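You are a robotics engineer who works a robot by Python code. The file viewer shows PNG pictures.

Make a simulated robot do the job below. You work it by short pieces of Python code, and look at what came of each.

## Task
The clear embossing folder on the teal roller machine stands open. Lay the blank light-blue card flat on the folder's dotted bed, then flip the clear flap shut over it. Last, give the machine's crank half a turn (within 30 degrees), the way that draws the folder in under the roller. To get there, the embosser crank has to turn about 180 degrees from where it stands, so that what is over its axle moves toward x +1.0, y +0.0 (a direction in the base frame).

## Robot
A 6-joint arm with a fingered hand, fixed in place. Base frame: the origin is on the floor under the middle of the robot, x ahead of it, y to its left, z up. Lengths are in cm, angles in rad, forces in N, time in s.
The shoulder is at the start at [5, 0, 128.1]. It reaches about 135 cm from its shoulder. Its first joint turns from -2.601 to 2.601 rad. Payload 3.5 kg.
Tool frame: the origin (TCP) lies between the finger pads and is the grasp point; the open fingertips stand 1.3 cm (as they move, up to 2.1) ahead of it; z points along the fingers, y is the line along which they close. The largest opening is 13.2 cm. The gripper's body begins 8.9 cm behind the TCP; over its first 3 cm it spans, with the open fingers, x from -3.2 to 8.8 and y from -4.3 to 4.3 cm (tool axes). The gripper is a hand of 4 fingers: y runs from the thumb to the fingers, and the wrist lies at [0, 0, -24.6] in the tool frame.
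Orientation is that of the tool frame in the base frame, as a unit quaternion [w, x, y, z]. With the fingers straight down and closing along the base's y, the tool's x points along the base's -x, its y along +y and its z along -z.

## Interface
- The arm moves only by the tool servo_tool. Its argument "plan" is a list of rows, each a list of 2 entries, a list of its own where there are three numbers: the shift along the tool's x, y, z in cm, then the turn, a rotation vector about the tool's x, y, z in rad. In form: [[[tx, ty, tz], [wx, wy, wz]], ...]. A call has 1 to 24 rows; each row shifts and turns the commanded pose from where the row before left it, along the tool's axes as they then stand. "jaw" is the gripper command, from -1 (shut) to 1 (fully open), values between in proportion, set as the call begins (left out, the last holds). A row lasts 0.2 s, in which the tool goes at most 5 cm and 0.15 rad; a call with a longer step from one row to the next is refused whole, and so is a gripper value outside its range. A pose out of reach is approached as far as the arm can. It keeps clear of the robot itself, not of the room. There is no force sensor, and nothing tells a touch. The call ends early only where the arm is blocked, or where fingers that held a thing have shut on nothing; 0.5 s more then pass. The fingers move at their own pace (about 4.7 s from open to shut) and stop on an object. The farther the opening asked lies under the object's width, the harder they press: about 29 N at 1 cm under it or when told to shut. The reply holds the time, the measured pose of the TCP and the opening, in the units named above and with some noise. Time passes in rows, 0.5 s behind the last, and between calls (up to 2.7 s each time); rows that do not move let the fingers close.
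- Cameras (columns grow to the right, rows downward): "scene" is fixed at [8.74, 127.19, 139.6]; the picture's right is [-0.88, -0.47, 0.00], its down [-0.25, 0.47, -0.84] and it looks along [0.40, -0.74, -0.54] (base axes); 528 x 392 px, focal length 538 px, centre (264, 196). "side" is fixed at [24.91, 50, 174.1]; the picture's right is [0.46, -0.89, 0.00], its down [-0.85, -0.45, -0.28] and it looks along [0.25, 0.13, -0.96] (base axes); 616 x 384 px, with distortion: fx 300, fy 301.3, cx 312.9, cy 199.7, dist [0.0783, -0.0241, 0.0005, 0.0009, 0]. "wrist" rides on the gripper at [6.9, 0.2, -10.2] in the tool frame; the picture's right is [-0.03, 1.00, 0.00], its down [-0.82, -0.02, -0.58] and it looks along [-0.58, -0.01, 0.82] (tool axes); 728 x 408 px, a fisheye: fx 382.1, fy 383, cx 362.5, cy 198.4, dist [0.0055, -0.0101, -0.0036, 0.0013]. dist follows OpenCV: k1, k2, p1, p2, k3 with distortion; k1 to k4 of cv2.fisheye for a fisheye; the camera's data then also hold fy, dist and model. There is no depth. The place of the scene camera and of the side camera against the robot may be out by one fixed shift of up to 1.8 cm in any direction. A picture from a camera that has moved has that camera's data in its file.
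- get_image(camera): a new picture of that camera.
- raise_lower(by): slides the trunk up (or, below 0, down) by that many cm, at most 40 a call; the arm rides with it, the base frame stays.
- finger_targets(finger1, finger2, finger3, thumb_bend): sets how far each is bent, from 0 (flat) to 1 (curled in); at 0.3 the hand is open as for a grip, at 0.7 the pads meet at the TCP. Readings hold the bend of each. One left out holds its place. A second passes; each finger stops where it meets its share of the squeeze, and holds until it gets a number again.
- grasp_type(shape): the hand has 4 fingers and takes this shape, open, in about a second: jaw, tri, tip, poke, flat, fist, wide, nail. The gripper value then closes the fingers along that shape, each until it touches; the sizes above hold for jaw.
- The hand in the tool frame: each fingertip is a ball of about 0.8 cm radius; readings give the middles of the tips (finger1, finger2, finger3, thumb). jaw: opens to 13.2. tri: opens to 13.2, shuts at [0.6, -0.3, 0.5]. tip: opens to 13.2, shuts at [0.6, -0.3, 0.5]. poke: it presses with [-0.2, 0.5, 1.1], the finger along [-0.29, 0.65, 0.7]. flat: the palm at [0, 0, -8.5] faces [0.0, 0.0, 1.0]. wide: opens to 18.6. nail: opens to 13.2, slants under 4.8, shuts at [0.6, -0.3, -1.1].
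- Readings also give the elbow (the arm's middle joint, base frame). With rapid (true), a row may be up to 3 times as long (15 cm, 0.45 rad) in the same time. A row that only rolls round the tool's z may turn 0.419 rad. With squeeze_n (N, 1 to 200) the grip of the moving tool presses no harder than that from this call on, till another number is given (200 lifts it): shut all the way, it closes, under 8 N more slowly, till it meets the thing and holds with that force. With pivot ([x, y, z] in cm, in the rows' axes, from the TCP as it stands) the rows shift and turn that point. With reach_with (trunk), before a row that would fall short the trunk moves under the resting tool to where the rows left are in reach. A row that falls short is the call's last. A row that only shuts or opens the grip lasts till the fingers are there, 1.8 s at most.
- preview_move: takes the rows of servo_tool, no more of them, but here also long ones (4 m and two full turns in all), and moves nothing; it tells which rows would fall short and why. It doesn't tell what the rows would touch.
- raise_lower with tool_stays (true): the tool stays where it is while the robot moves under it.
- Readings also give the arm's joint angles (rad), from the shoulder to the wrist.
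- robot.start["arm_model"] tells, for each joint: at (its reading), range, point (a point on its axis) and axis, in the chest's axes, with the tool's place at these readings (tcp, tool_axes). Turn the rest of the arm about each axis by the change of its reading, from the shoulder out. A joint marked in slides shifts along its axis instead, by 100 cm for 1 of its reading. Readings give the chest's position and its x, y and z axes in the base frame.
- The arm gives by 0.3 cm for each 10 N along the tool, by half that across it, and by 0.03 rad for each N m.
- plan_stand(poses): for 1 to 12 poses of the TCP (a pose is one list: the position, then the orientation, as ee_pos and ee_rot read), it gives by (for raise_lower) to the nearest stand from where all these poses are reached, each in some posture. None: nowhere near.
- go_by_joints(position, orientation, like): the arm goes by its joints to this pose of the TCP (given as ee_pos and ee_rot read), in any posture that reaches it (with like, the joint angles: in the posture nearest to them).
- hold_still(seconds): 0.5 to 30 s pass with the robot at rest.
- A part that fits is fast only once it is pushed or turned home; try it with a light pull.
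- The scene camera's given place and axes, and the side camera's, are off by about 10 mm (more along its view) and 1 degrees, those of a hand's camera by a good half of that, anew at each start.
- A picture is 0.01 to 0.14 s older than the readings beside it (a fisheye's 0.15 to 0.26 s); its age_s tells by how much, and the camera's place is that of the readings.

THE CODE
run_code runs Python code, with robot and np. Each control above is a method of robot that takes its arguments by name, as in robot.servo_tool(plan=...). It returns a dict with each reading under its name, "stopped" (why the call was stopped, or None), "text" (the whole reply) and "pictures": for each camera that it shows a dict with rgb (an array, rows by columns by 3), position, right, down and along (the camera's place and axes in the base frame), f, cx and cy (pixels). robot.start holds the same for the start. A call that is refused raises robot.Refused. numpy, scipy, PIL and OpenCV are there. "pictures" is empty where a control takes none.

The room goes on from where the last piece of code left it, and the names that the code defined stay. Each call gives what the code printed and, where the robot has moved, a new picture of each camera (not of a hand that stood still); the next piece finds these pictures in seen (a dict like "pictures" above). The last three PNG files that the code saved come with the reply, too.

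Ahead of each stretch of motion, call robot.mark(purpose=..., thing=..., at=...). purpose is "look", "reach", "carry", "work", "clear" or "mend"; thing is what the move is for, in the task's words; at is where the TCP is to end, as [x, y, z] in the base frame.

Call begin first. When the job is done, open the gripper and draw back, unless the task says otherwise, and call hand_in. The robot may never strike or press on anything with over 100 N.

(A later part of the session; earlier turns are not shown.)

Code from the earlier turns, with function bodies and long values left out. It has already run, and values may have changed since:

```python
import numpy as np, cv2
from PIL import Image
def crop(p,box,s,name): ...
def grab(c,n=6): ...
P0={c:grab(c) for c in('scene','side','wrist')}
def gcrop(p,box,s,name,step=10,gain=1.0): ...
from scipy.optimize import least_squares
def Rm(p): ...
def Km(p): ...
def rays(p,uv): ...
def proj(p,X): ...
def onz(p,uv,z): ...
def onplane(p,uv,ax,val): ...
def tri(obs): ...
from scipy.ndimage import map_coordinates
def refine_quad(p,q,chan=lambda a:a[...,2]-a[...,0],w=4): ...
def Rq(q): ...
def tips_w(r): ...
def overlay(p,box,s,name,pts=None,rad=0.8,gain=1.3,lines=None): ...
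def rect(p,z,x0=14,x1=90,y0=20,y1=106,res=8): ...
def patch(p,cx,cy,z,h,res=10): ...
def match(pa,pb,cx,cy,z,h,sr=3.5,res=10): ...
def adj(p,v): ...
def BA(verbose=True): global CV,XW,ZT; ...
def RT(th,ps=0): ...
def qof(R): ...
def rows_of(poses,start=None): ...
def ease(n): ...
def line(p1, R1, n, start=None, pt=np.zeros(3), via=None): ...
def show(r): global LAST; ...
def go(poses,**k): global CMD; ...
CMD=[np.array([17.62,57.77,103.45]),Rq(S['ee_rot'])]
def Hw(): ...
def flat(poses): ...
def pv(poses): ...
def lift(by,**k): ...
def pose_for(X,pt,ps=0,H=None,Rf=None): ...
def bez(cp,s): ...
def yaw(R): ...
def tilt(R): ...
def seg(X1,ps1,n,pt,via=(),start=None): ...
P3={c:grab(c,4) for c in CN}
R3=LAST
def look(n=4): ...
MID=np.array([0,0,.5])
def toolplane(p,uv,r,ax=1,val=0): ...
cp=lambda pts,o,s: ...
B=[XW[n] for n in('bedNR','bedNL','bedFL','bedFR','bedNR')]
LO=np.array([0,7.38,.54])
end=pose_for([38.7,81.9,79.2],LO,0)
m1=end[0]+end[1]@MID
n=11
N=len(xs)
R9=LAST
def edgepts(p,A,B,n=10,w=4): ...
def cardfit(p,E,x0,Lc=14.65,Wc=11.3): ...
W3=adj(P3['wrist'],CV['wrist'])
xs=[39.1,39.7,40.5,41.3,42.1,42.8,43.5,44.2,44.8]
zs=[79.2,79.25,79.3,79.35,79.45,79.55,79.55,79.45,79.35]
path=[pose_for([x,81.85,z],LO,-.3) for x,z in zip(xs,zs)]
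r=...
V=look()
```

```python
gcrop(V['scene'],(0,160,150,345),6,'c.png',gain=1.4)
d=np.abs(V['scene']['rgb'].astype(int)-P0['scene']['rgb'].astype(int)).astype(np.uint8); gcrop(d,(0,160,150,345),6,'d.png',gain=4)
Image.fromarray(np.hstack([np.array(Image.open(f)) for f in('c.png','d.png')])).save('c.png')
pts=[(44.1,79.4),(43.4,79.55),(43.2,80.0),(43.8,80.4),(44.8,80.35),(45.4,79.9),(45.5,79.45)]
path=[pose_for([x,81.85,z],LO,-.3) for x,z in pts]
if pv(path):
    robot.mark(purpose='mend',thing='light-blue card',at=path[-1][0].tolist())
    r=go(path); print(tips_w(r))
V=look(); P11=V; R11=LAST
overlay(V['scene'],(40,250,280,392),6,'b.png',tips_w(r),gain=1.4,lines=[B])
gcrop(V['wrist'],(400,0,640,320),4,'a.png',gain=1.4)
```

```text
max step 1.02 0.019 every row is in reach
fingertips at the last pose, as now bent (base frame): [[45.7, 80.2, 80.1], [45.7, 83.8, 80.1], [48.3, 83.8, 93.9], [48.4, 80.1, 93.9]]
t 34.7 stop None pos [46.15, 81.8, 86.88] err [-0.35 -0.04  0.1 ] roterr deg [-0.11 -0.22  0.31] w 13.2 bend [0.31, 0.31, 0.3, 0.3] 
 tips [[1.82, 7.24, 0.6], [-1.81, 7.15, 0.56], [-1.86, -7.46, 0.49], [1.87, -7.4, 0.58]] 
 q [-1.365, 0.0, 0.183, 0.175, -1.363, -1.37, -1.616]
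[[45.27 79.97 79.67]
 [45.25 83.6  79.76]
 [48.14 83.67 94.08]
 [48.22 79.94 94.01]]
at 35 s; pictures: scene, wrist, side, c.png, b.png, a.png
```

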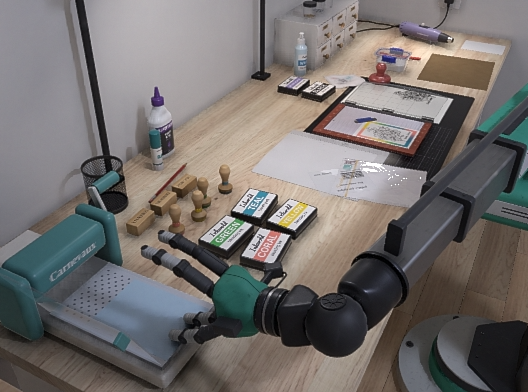

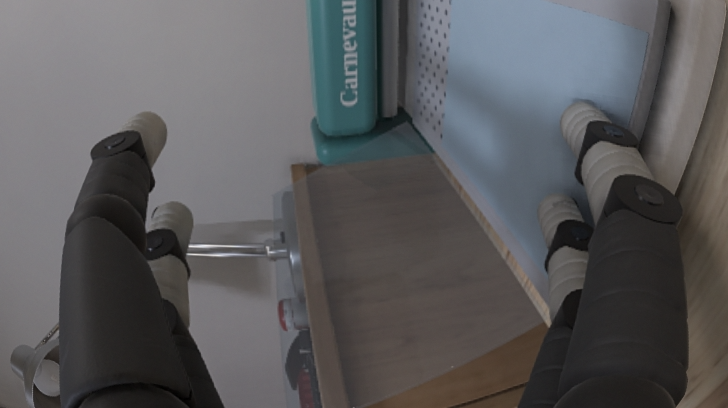

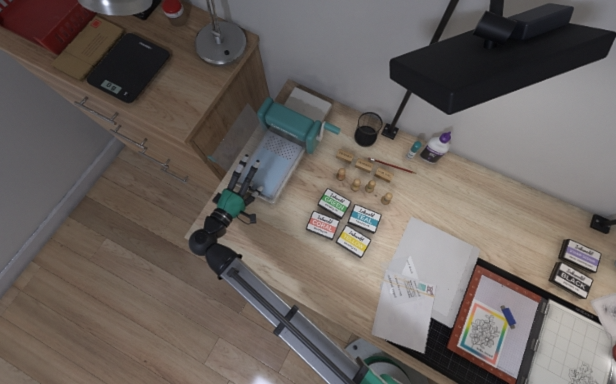

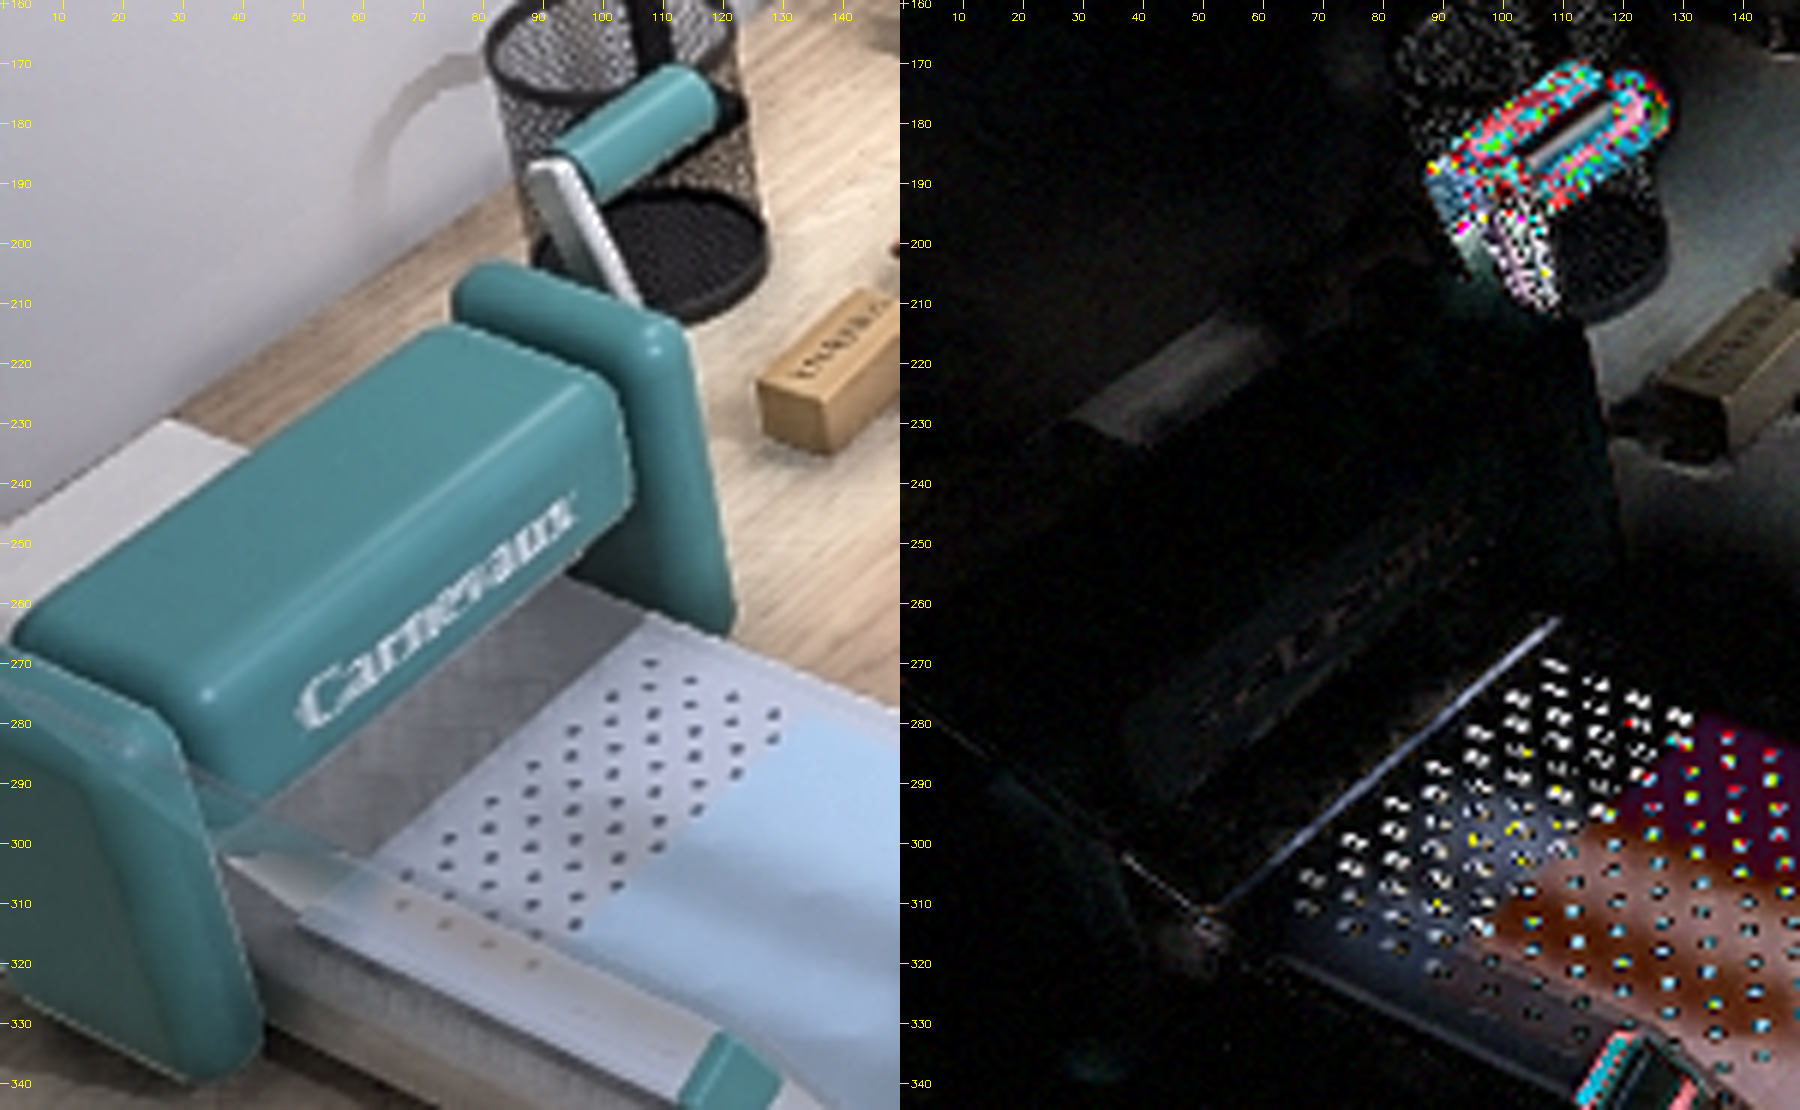

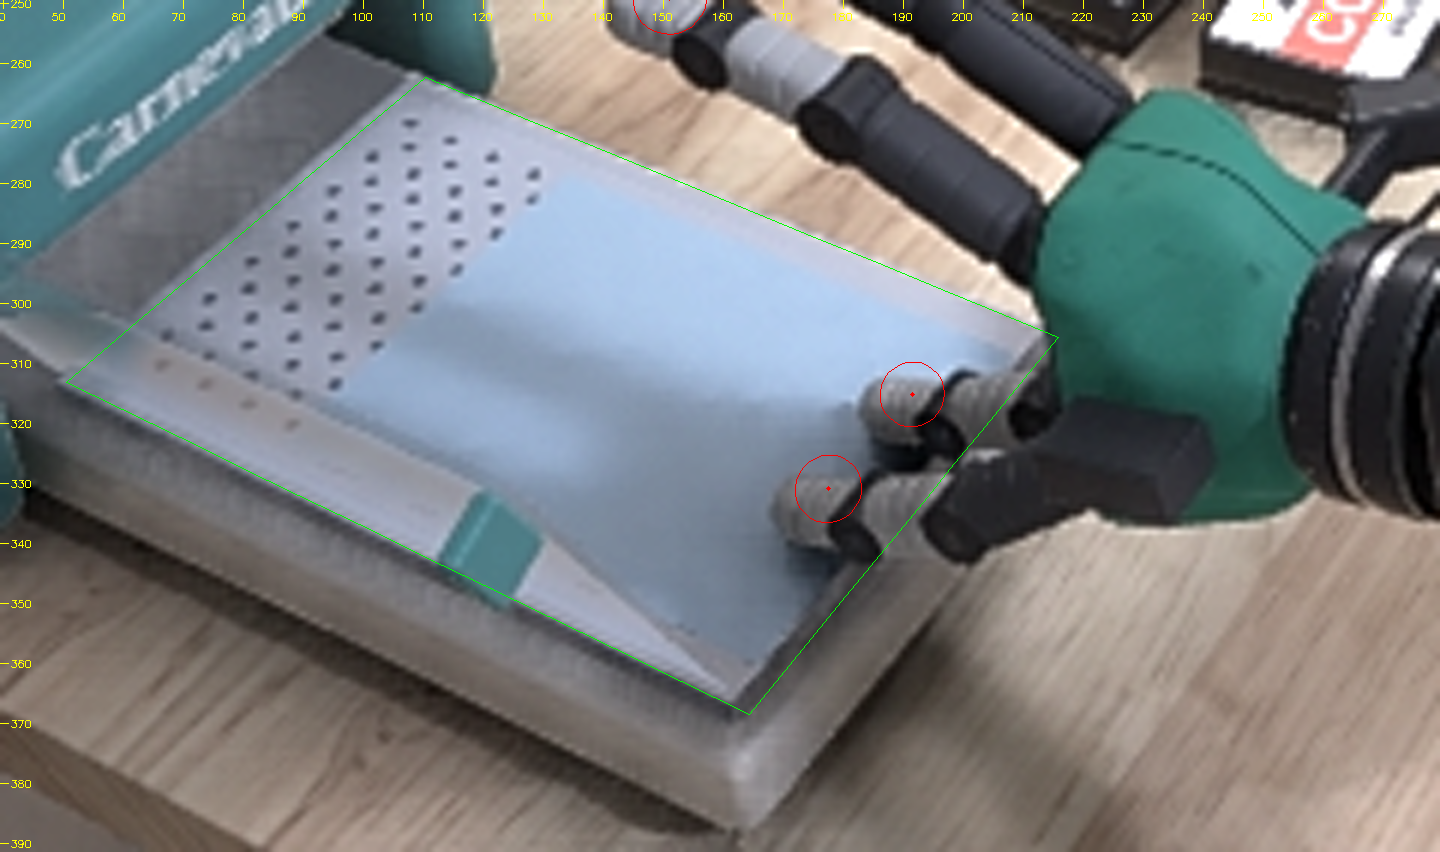

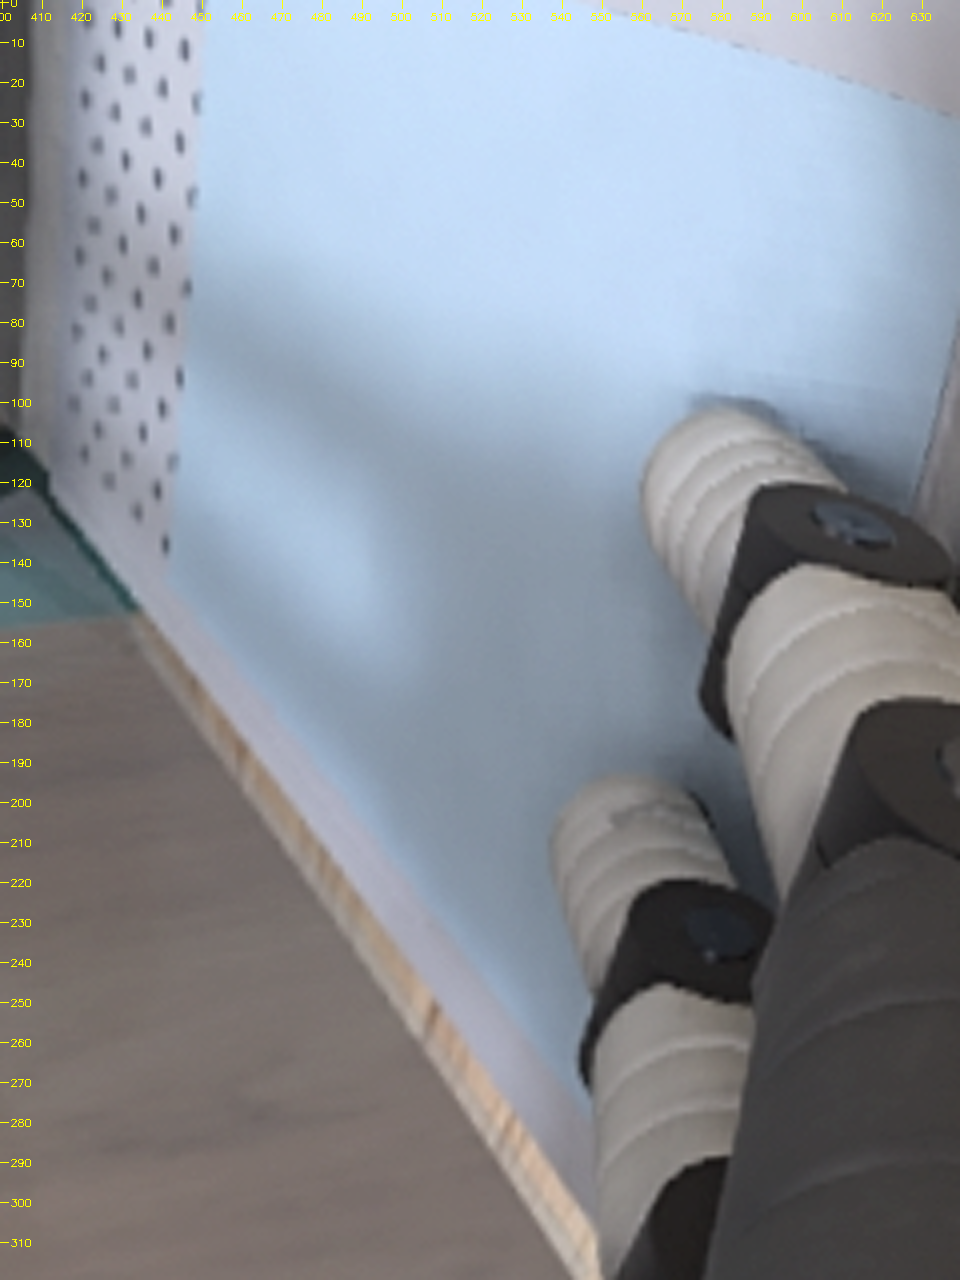

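```python
path=seg([47.5,81.85,79.45],-.3,5,LO)
if pv(path):
    robot.mark(purpose='work',thing='light-blue card',at=pose_for([51.1,81.85,79.45],LO,0)[0].tolist())
    r=go(path); print(tips_w(r))
V=look(); P12=V; R12=LAST
overlay(V['scene'],(40,160,280,392),5,'b.png',tips_w(r),gain=1.4,lines=[B])
```

```text
max step 0.52 0.0 every row is in reach
fingertips at the last pose, as now bent (base frame): [[47.4, 80.2, 79.6], [47.4, 83.8, 79.6], [50.3, 83.8, 93.9], [50.4, 80.1, 93.9]]
t 36.2 stop None pos [48.19, 82.01, 86.86] err [-0.31  0.17  0.08] roterr deg [-0.17 -0.04  0.37] w 13.19 bend [0.31, 0.31, 0.3, 0.3] 
 tips [[1.82, 7.2, 0.64], [-1.81, 7.15, 0.56], [-1.86, -7.46, 0.49], [1.87, -7.4, 0.58]] 
 q [-1.342, 0.0, 0.185, 0.176, -1.356, -1.346, -1.623]
[[47.34 80.17 79.69]
 [47.26 83.8  79.74]
 [50.2  83.89 94.05]
 [50.28 80.16 93.99]]
at 37 s; pictures: scene, wrist, side, b.png
```

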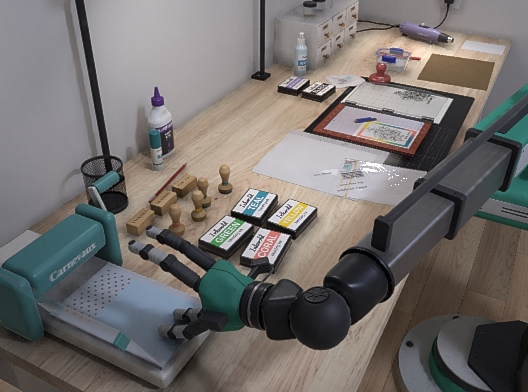

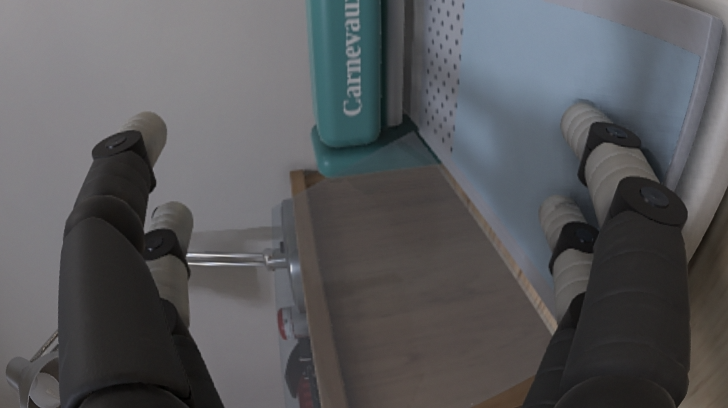

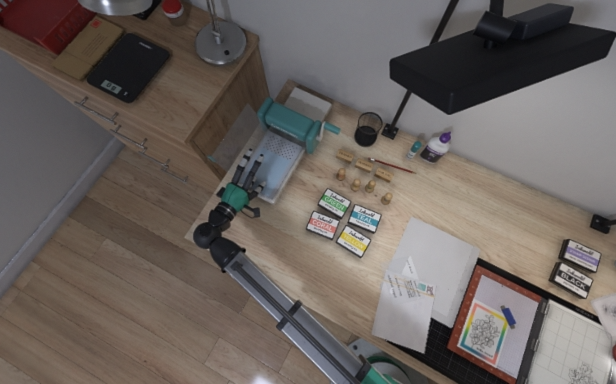

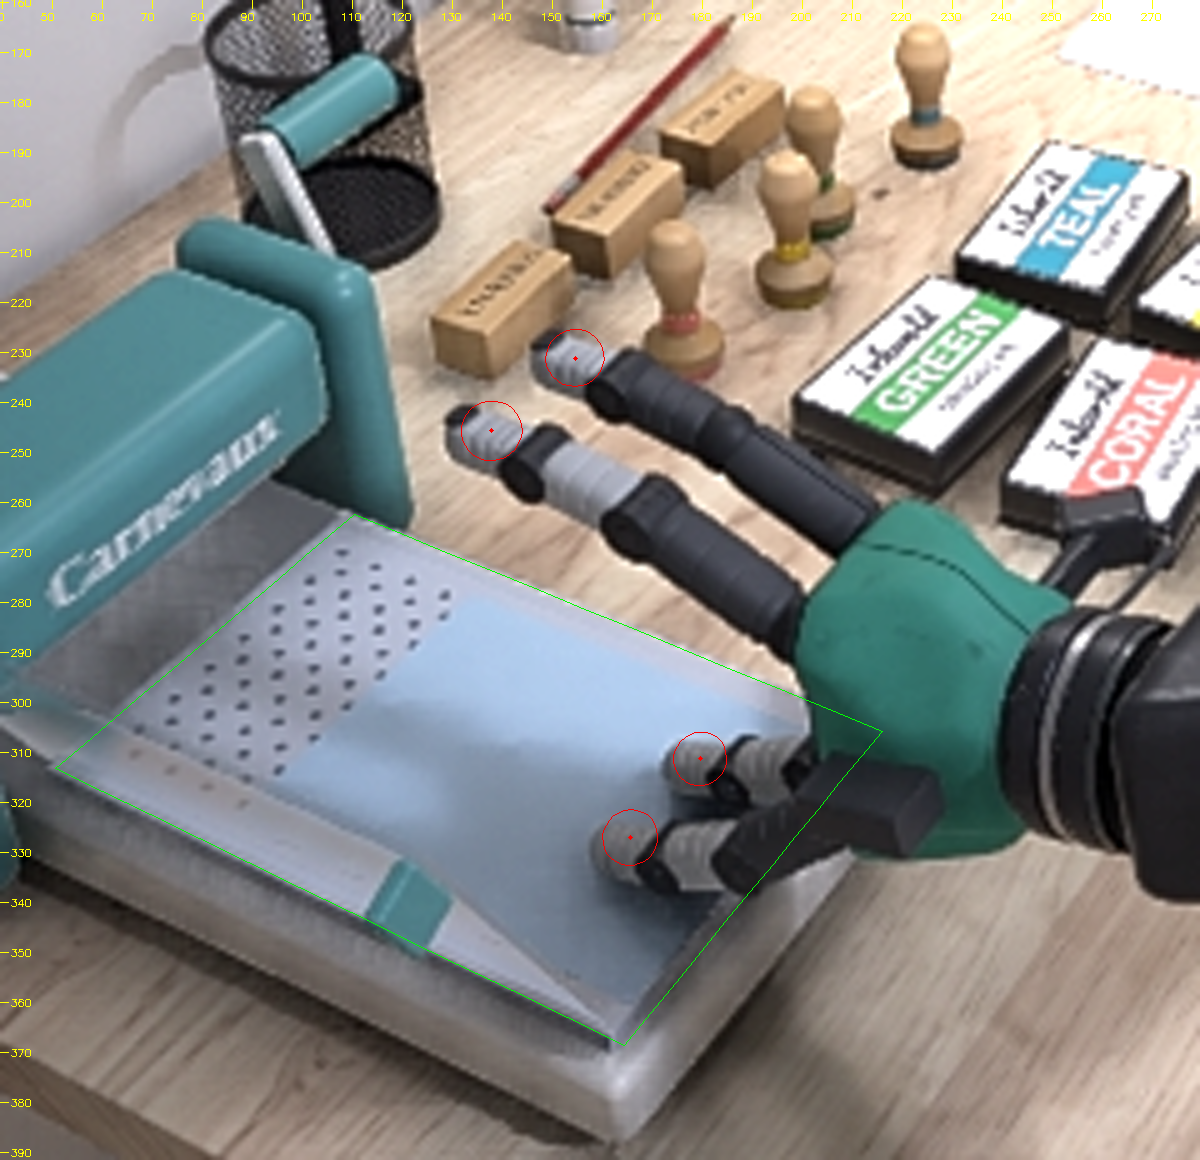

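```python
KN=np.array([0,4.7,-1.35])
e=pose_for([46.3,81.85,80.0],KN,-.3); print(tilt(e[1]),e[0])
m1=e[0]+e[1]@MID
path=seg(m1,-.3,13,MID,via=[CMD[0]+CMD[1]@MID+[0,0,-.3]])
if pv(path):
    robot.mark(purpose='mend',thing='light-blue card',at=path[-1][0].tolist())
    r=go(path,jaw=-0.115); print(tips_w(r))
V=look(); P13=V; R13=LAST
overlay(V['scene'],(100,250,280,392),7,'b.png',tips_w(r),gain=1.5)
gcrop(V['wrist'],(400,50,680,340),4,'a.png',gain=1.5)
```

```text
18.58134124333414 [49.08 81.84 84.02]
max step 0.35 0.015 every row is in reach
fingertips at the last pose, as now bent (base frame): [[47.0, 80.2, 77.0], [47.0, 83.8, 76.9], [51.7, 83.8, 90.9], [51.8, 80.1, 90.9]]
t 39.7 stop None pos [48.9, 82.12, 84.09] err [-0.18  0.28  0.07] roterr deg [-0.   -0.05  0.3 ] w 5.78 bend [0.53, 0.53, 0.52, 0.52] 
 tips [[1.76, 3.58, 0.54], [-1.83, 3.64, 0.53], [-1.85, -3.7, 0.42], [1.78, -3.72, 0.54]] 
 q [-1.326, 0.0, 0.187, 0.178, -1.239, -1.337, -1.649]
[[48.27 80.36 80.52]
 [48.25 83.95 80.47]
 [50.47 83.97 87.46]
 [50.59 80.34 87.45]]
at 40 s; pictures: scene, wrist, side, b.png, a.png
```

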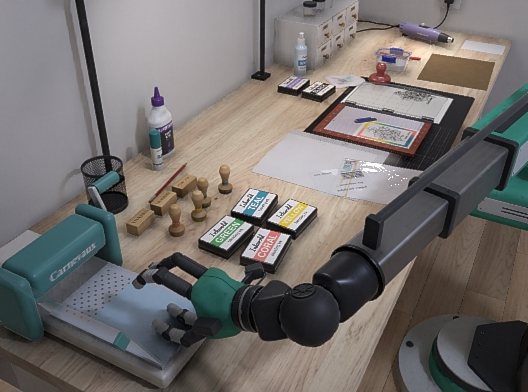

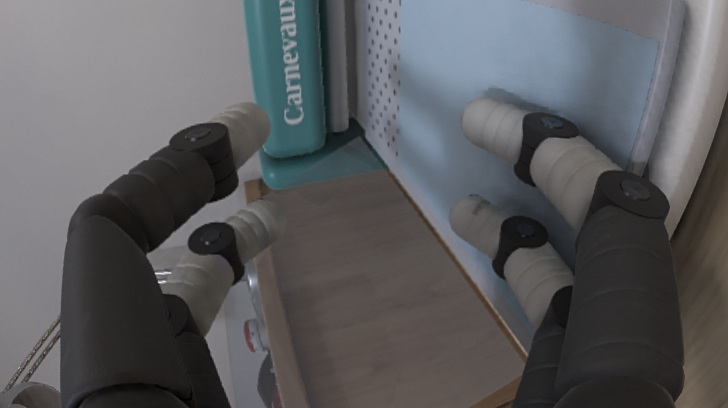

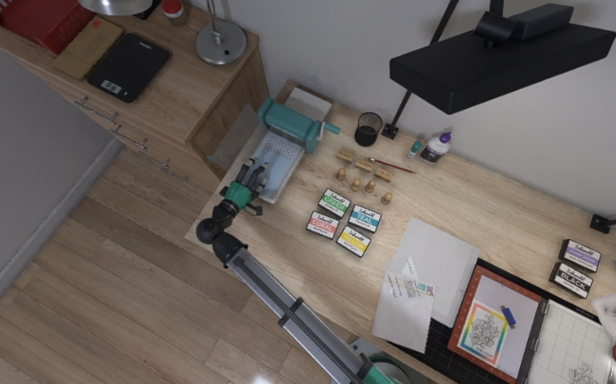

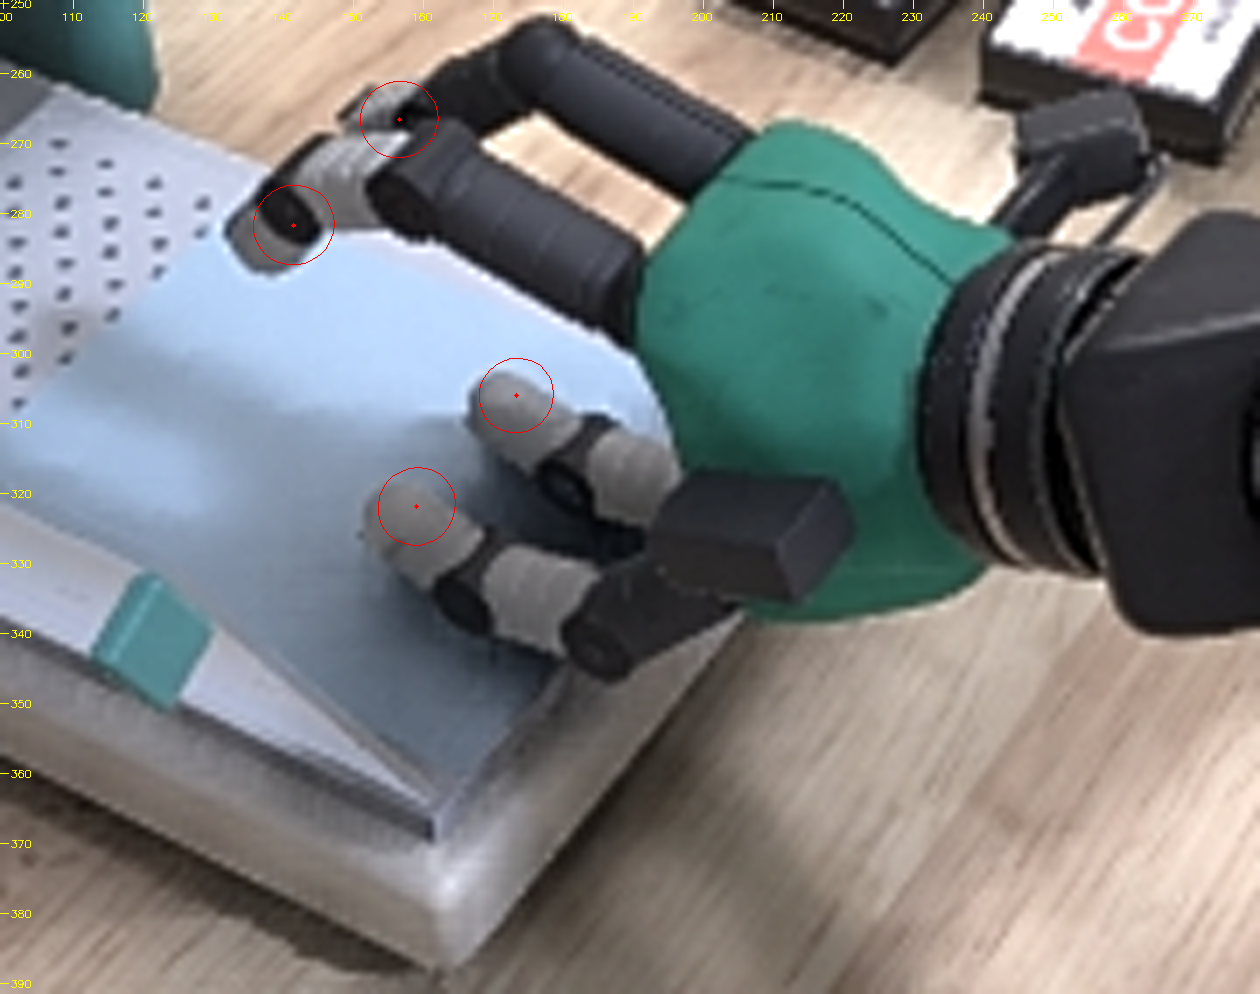

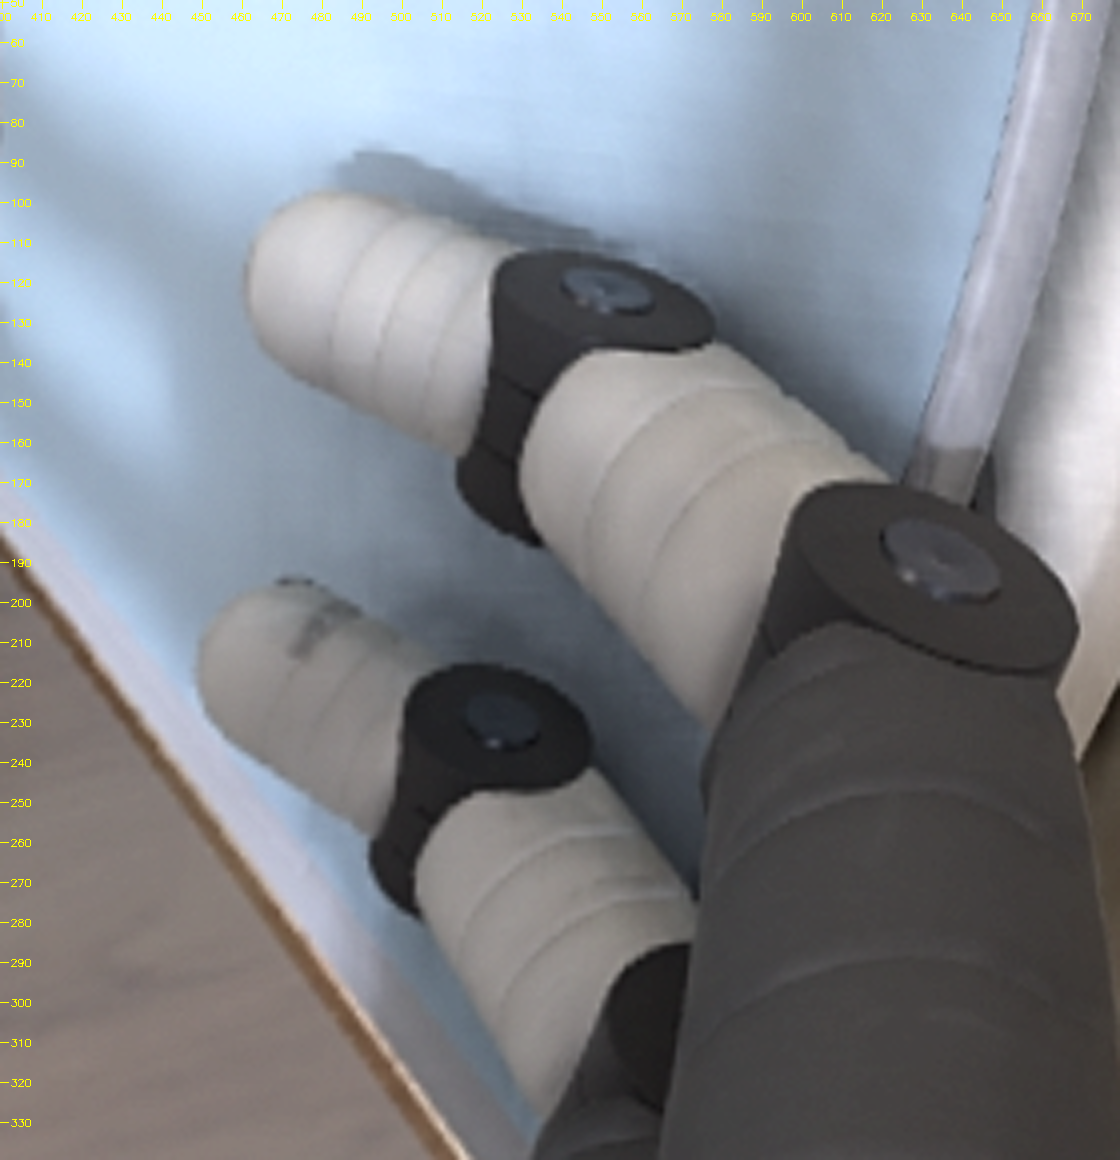

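```python
Rr=Rq(R13['ee_rot']); pp=np.array(R13['ee_pos'])
J=toolplane(V['wrist'],cp([[608,290],[940,560]],(400,50),4),R13,0,2.75); print(J,pp+J@Rr.T)
J=toolplane(V['wrist'],cp([[503,720]],(400,50),4),R13,0,-.95); print(J,pp+J@Rr.T)
J=toolplane(V['wrist'],cp([[345,290]],(400,50),4),R13,0,1.8); print(J,pp+J@Rr.T)
print(onplane(V['scene'],cp([[463,610],[597,650]],(100,250),7),1,84.85),onplane(V['scene'],cp([[402,522]],(100,250),7),1,83.95))
print('contact tip',onplane(P12['scene'],cp([[620,850]],(40,160),5),1,83.8))
```

```text
[[ 2.75  5.37 -1.22]
 [ 2.75  6.   -4.58]] [[46.03 79.37 79.38]
 [42.65 79.37 79.86]]
[[-0.95  5.31 -1.36]] [[45.92 83.07 79.48]]
[[1.8  4.12 0.81]] [[48.35 80.32 79.93]]
[[46.53 84.85 79.09]
 [43.09 84.85 79.73]] [[48.71 83.95 79.75]]
contact tip [[47.71 83.8  78.96]]
at 40 s; pictures: none, as the robot has not moved
```

```python
pts=[(46.3,79.7),(46.35,79.45),(46.7,79.45),(47.2,79.45),(47.7,79.45),(48.1,79.45),(48.35,79.45)]
path=[pose_for([x,81.85,z],KN,-.3) for x,z in pts]
if pv(path):
    robot.mark(purpose='work',thing='light-blue card',at=pose_for([52,81.85,79.45],KN,0)[0].tolist())
    r=go(path); print(tips_w(r))
V=look(); P14=V; R14=LAST
overlay(V['scene'],(40,160,280,392),5,'b.png',gain=1.4,lines=[B])
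```

```text
max step 0.5 0.015 every row is in reach
fingertips at the last pose, as now bent (base frame): [[50.3, 80.2, 79.9], [50.3, 83.8, 79.9], [52.8, 83.8, 86.7], [52.8, 80.2, 86.7]]
t 45.6 stop stopped in row 7: the arm was blocked; the commanded pose is now the measured one pos [49.17, 81.81, 83.85] err [-2.06 -0.02  0.45] roterr deg [-0.49 -0.79  0.15] w 5.6 bend [0.52, 0.52, 0.54, 0.54] 
 tips [[1.82, 3.85, 0.57], [-1.79, 3.79, 0.49], [-1.75, -3.46, 0.46], [1.77, -3.5, 0.46]] 
 q [-1.319, 0.0, 0.188, 0.18, -1.222, -1.34, -1.667]
[[48.43 79.96 80.04]
 [48.38 83.57 80.1 ]
 [50.75 83.58 86.95]
 [50.76 80.06 87.02]]
at 46 s; pictures: scene, wrist, side, b.png
```

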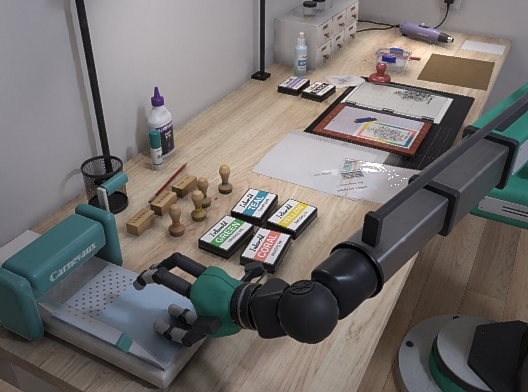

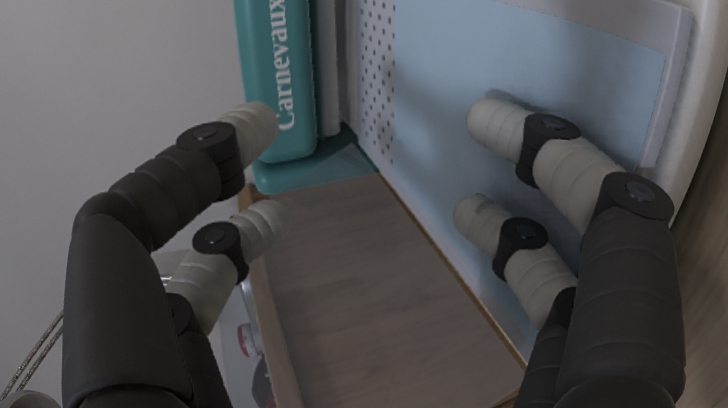

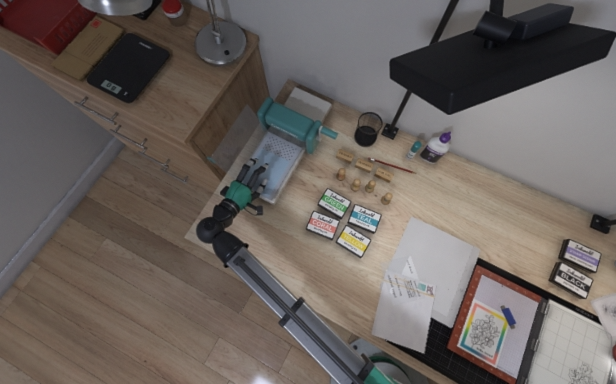

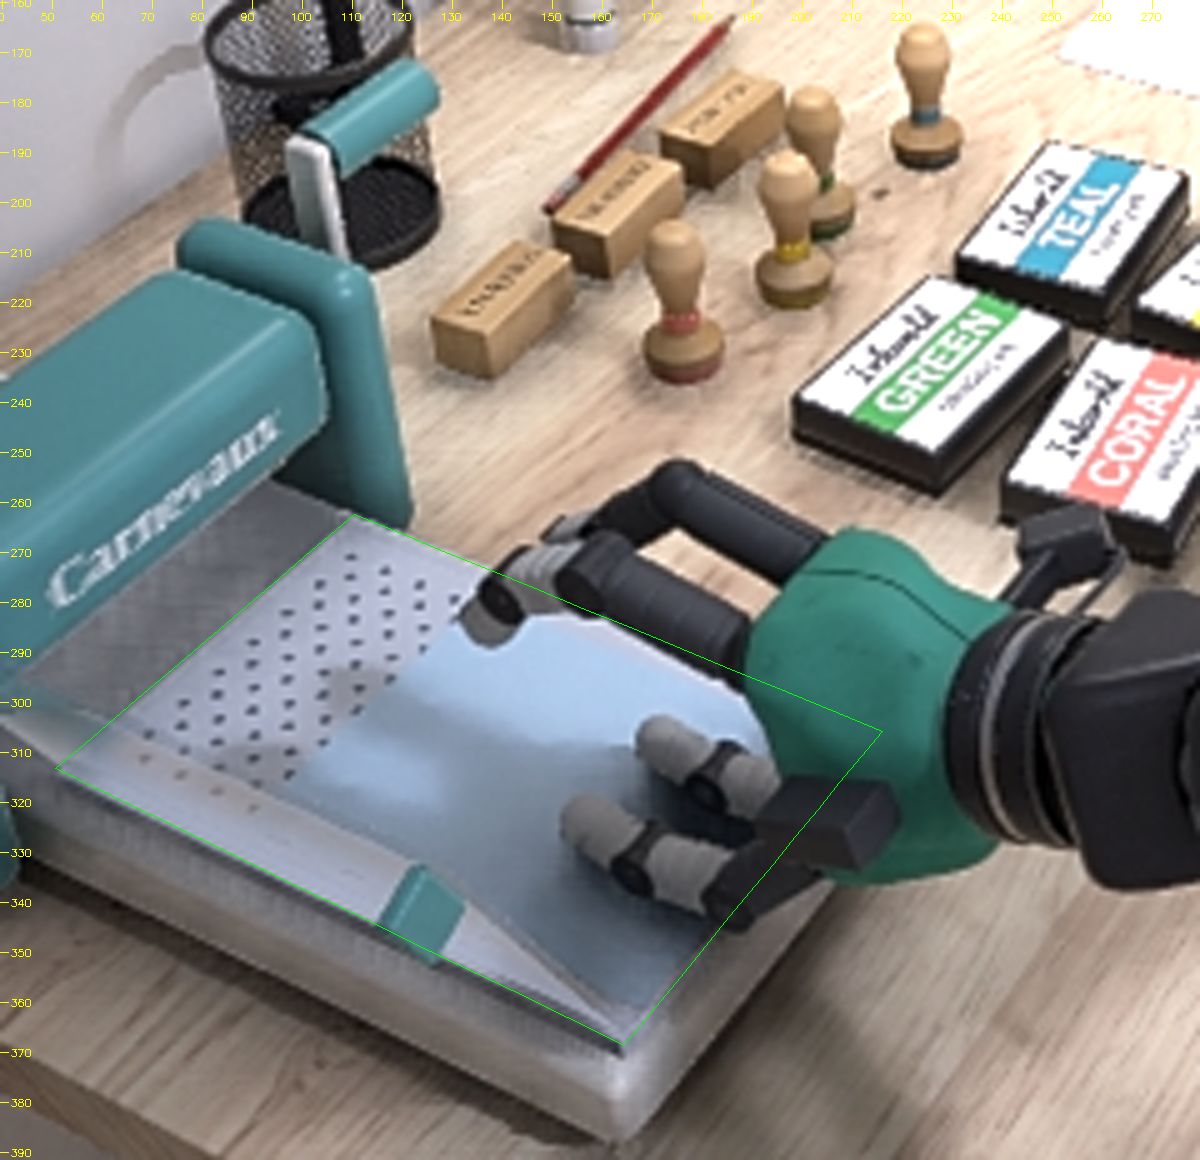

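```python
print(R14['text'])
gcrop(V['wrist'],(430,0,728,340),4,'a.png',gain=1.5)
gcrop(V['scene'],(135,290,225,392),12,'b.png',gain=1.9)
gcrop(V['wrist'],(230,0,560,408),3,'c.png',gain=1.7)
print(cardfit(P13['wrist'],dict(near=([657,50],[630,155]),far=([401,10],[399,140]),left=([405,175],[445,225]),right=([560,9],[650,39])),[44,82,78.6]))
print(cardfit(V['wrist'],dict(near=([664,60],[640,160]),far=([396,10],[394,150]),left=([402,185],[445,235]),right=([540,12],[655,48])),[44,82,78.6]))
```

```text
time_s: 45.6
ee_pos: [49.17, 81.81, 83.85]
ee_rot: [-0.406, 0.578, -0.576, 0.412]
grip_width: 5.6
shape: jaw
bend: [0.52, 0.52, 0.54, 0.54]
fingertips: [[1.82, 3.85, 0.57], [-1.79, 3.79, 0.49], [-1.75, -3.46, 0.46], [1.77, -3.5, 0.46]]
joint angles: [-1.319, 0.0, 0.188, 0.18, -1.222, -1.34, -1.667]
elbow: [23.46, 72.66, 91.89]
joints allow a turn about the tool's z of: [4.538, -1.222]
trunk travel left (down, up): [-58.3, 38.7]
chest position: [-0.14, -0.29, 91.82]
chest axes: [[1.0, 0.0, 0.001], [0.0, 1.0, 0.0029], [-0.001, -0.0029, 1.0]]
stopped in row 7: the arm was blocked; the commanded pose is now the measured one
(array([43.75, 81.97, 78.62]), array([-0.11, -0.07,  0.01,  0.29]), np.float64(1.6813907183603904))
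(array([43.45, 82.06, 78.75]), array([-0.04,  0.01,  0.02, -0.02]), np.float64(0.5488521636739623))
at 46 s; pictures: a.png, b.png, c.png
```

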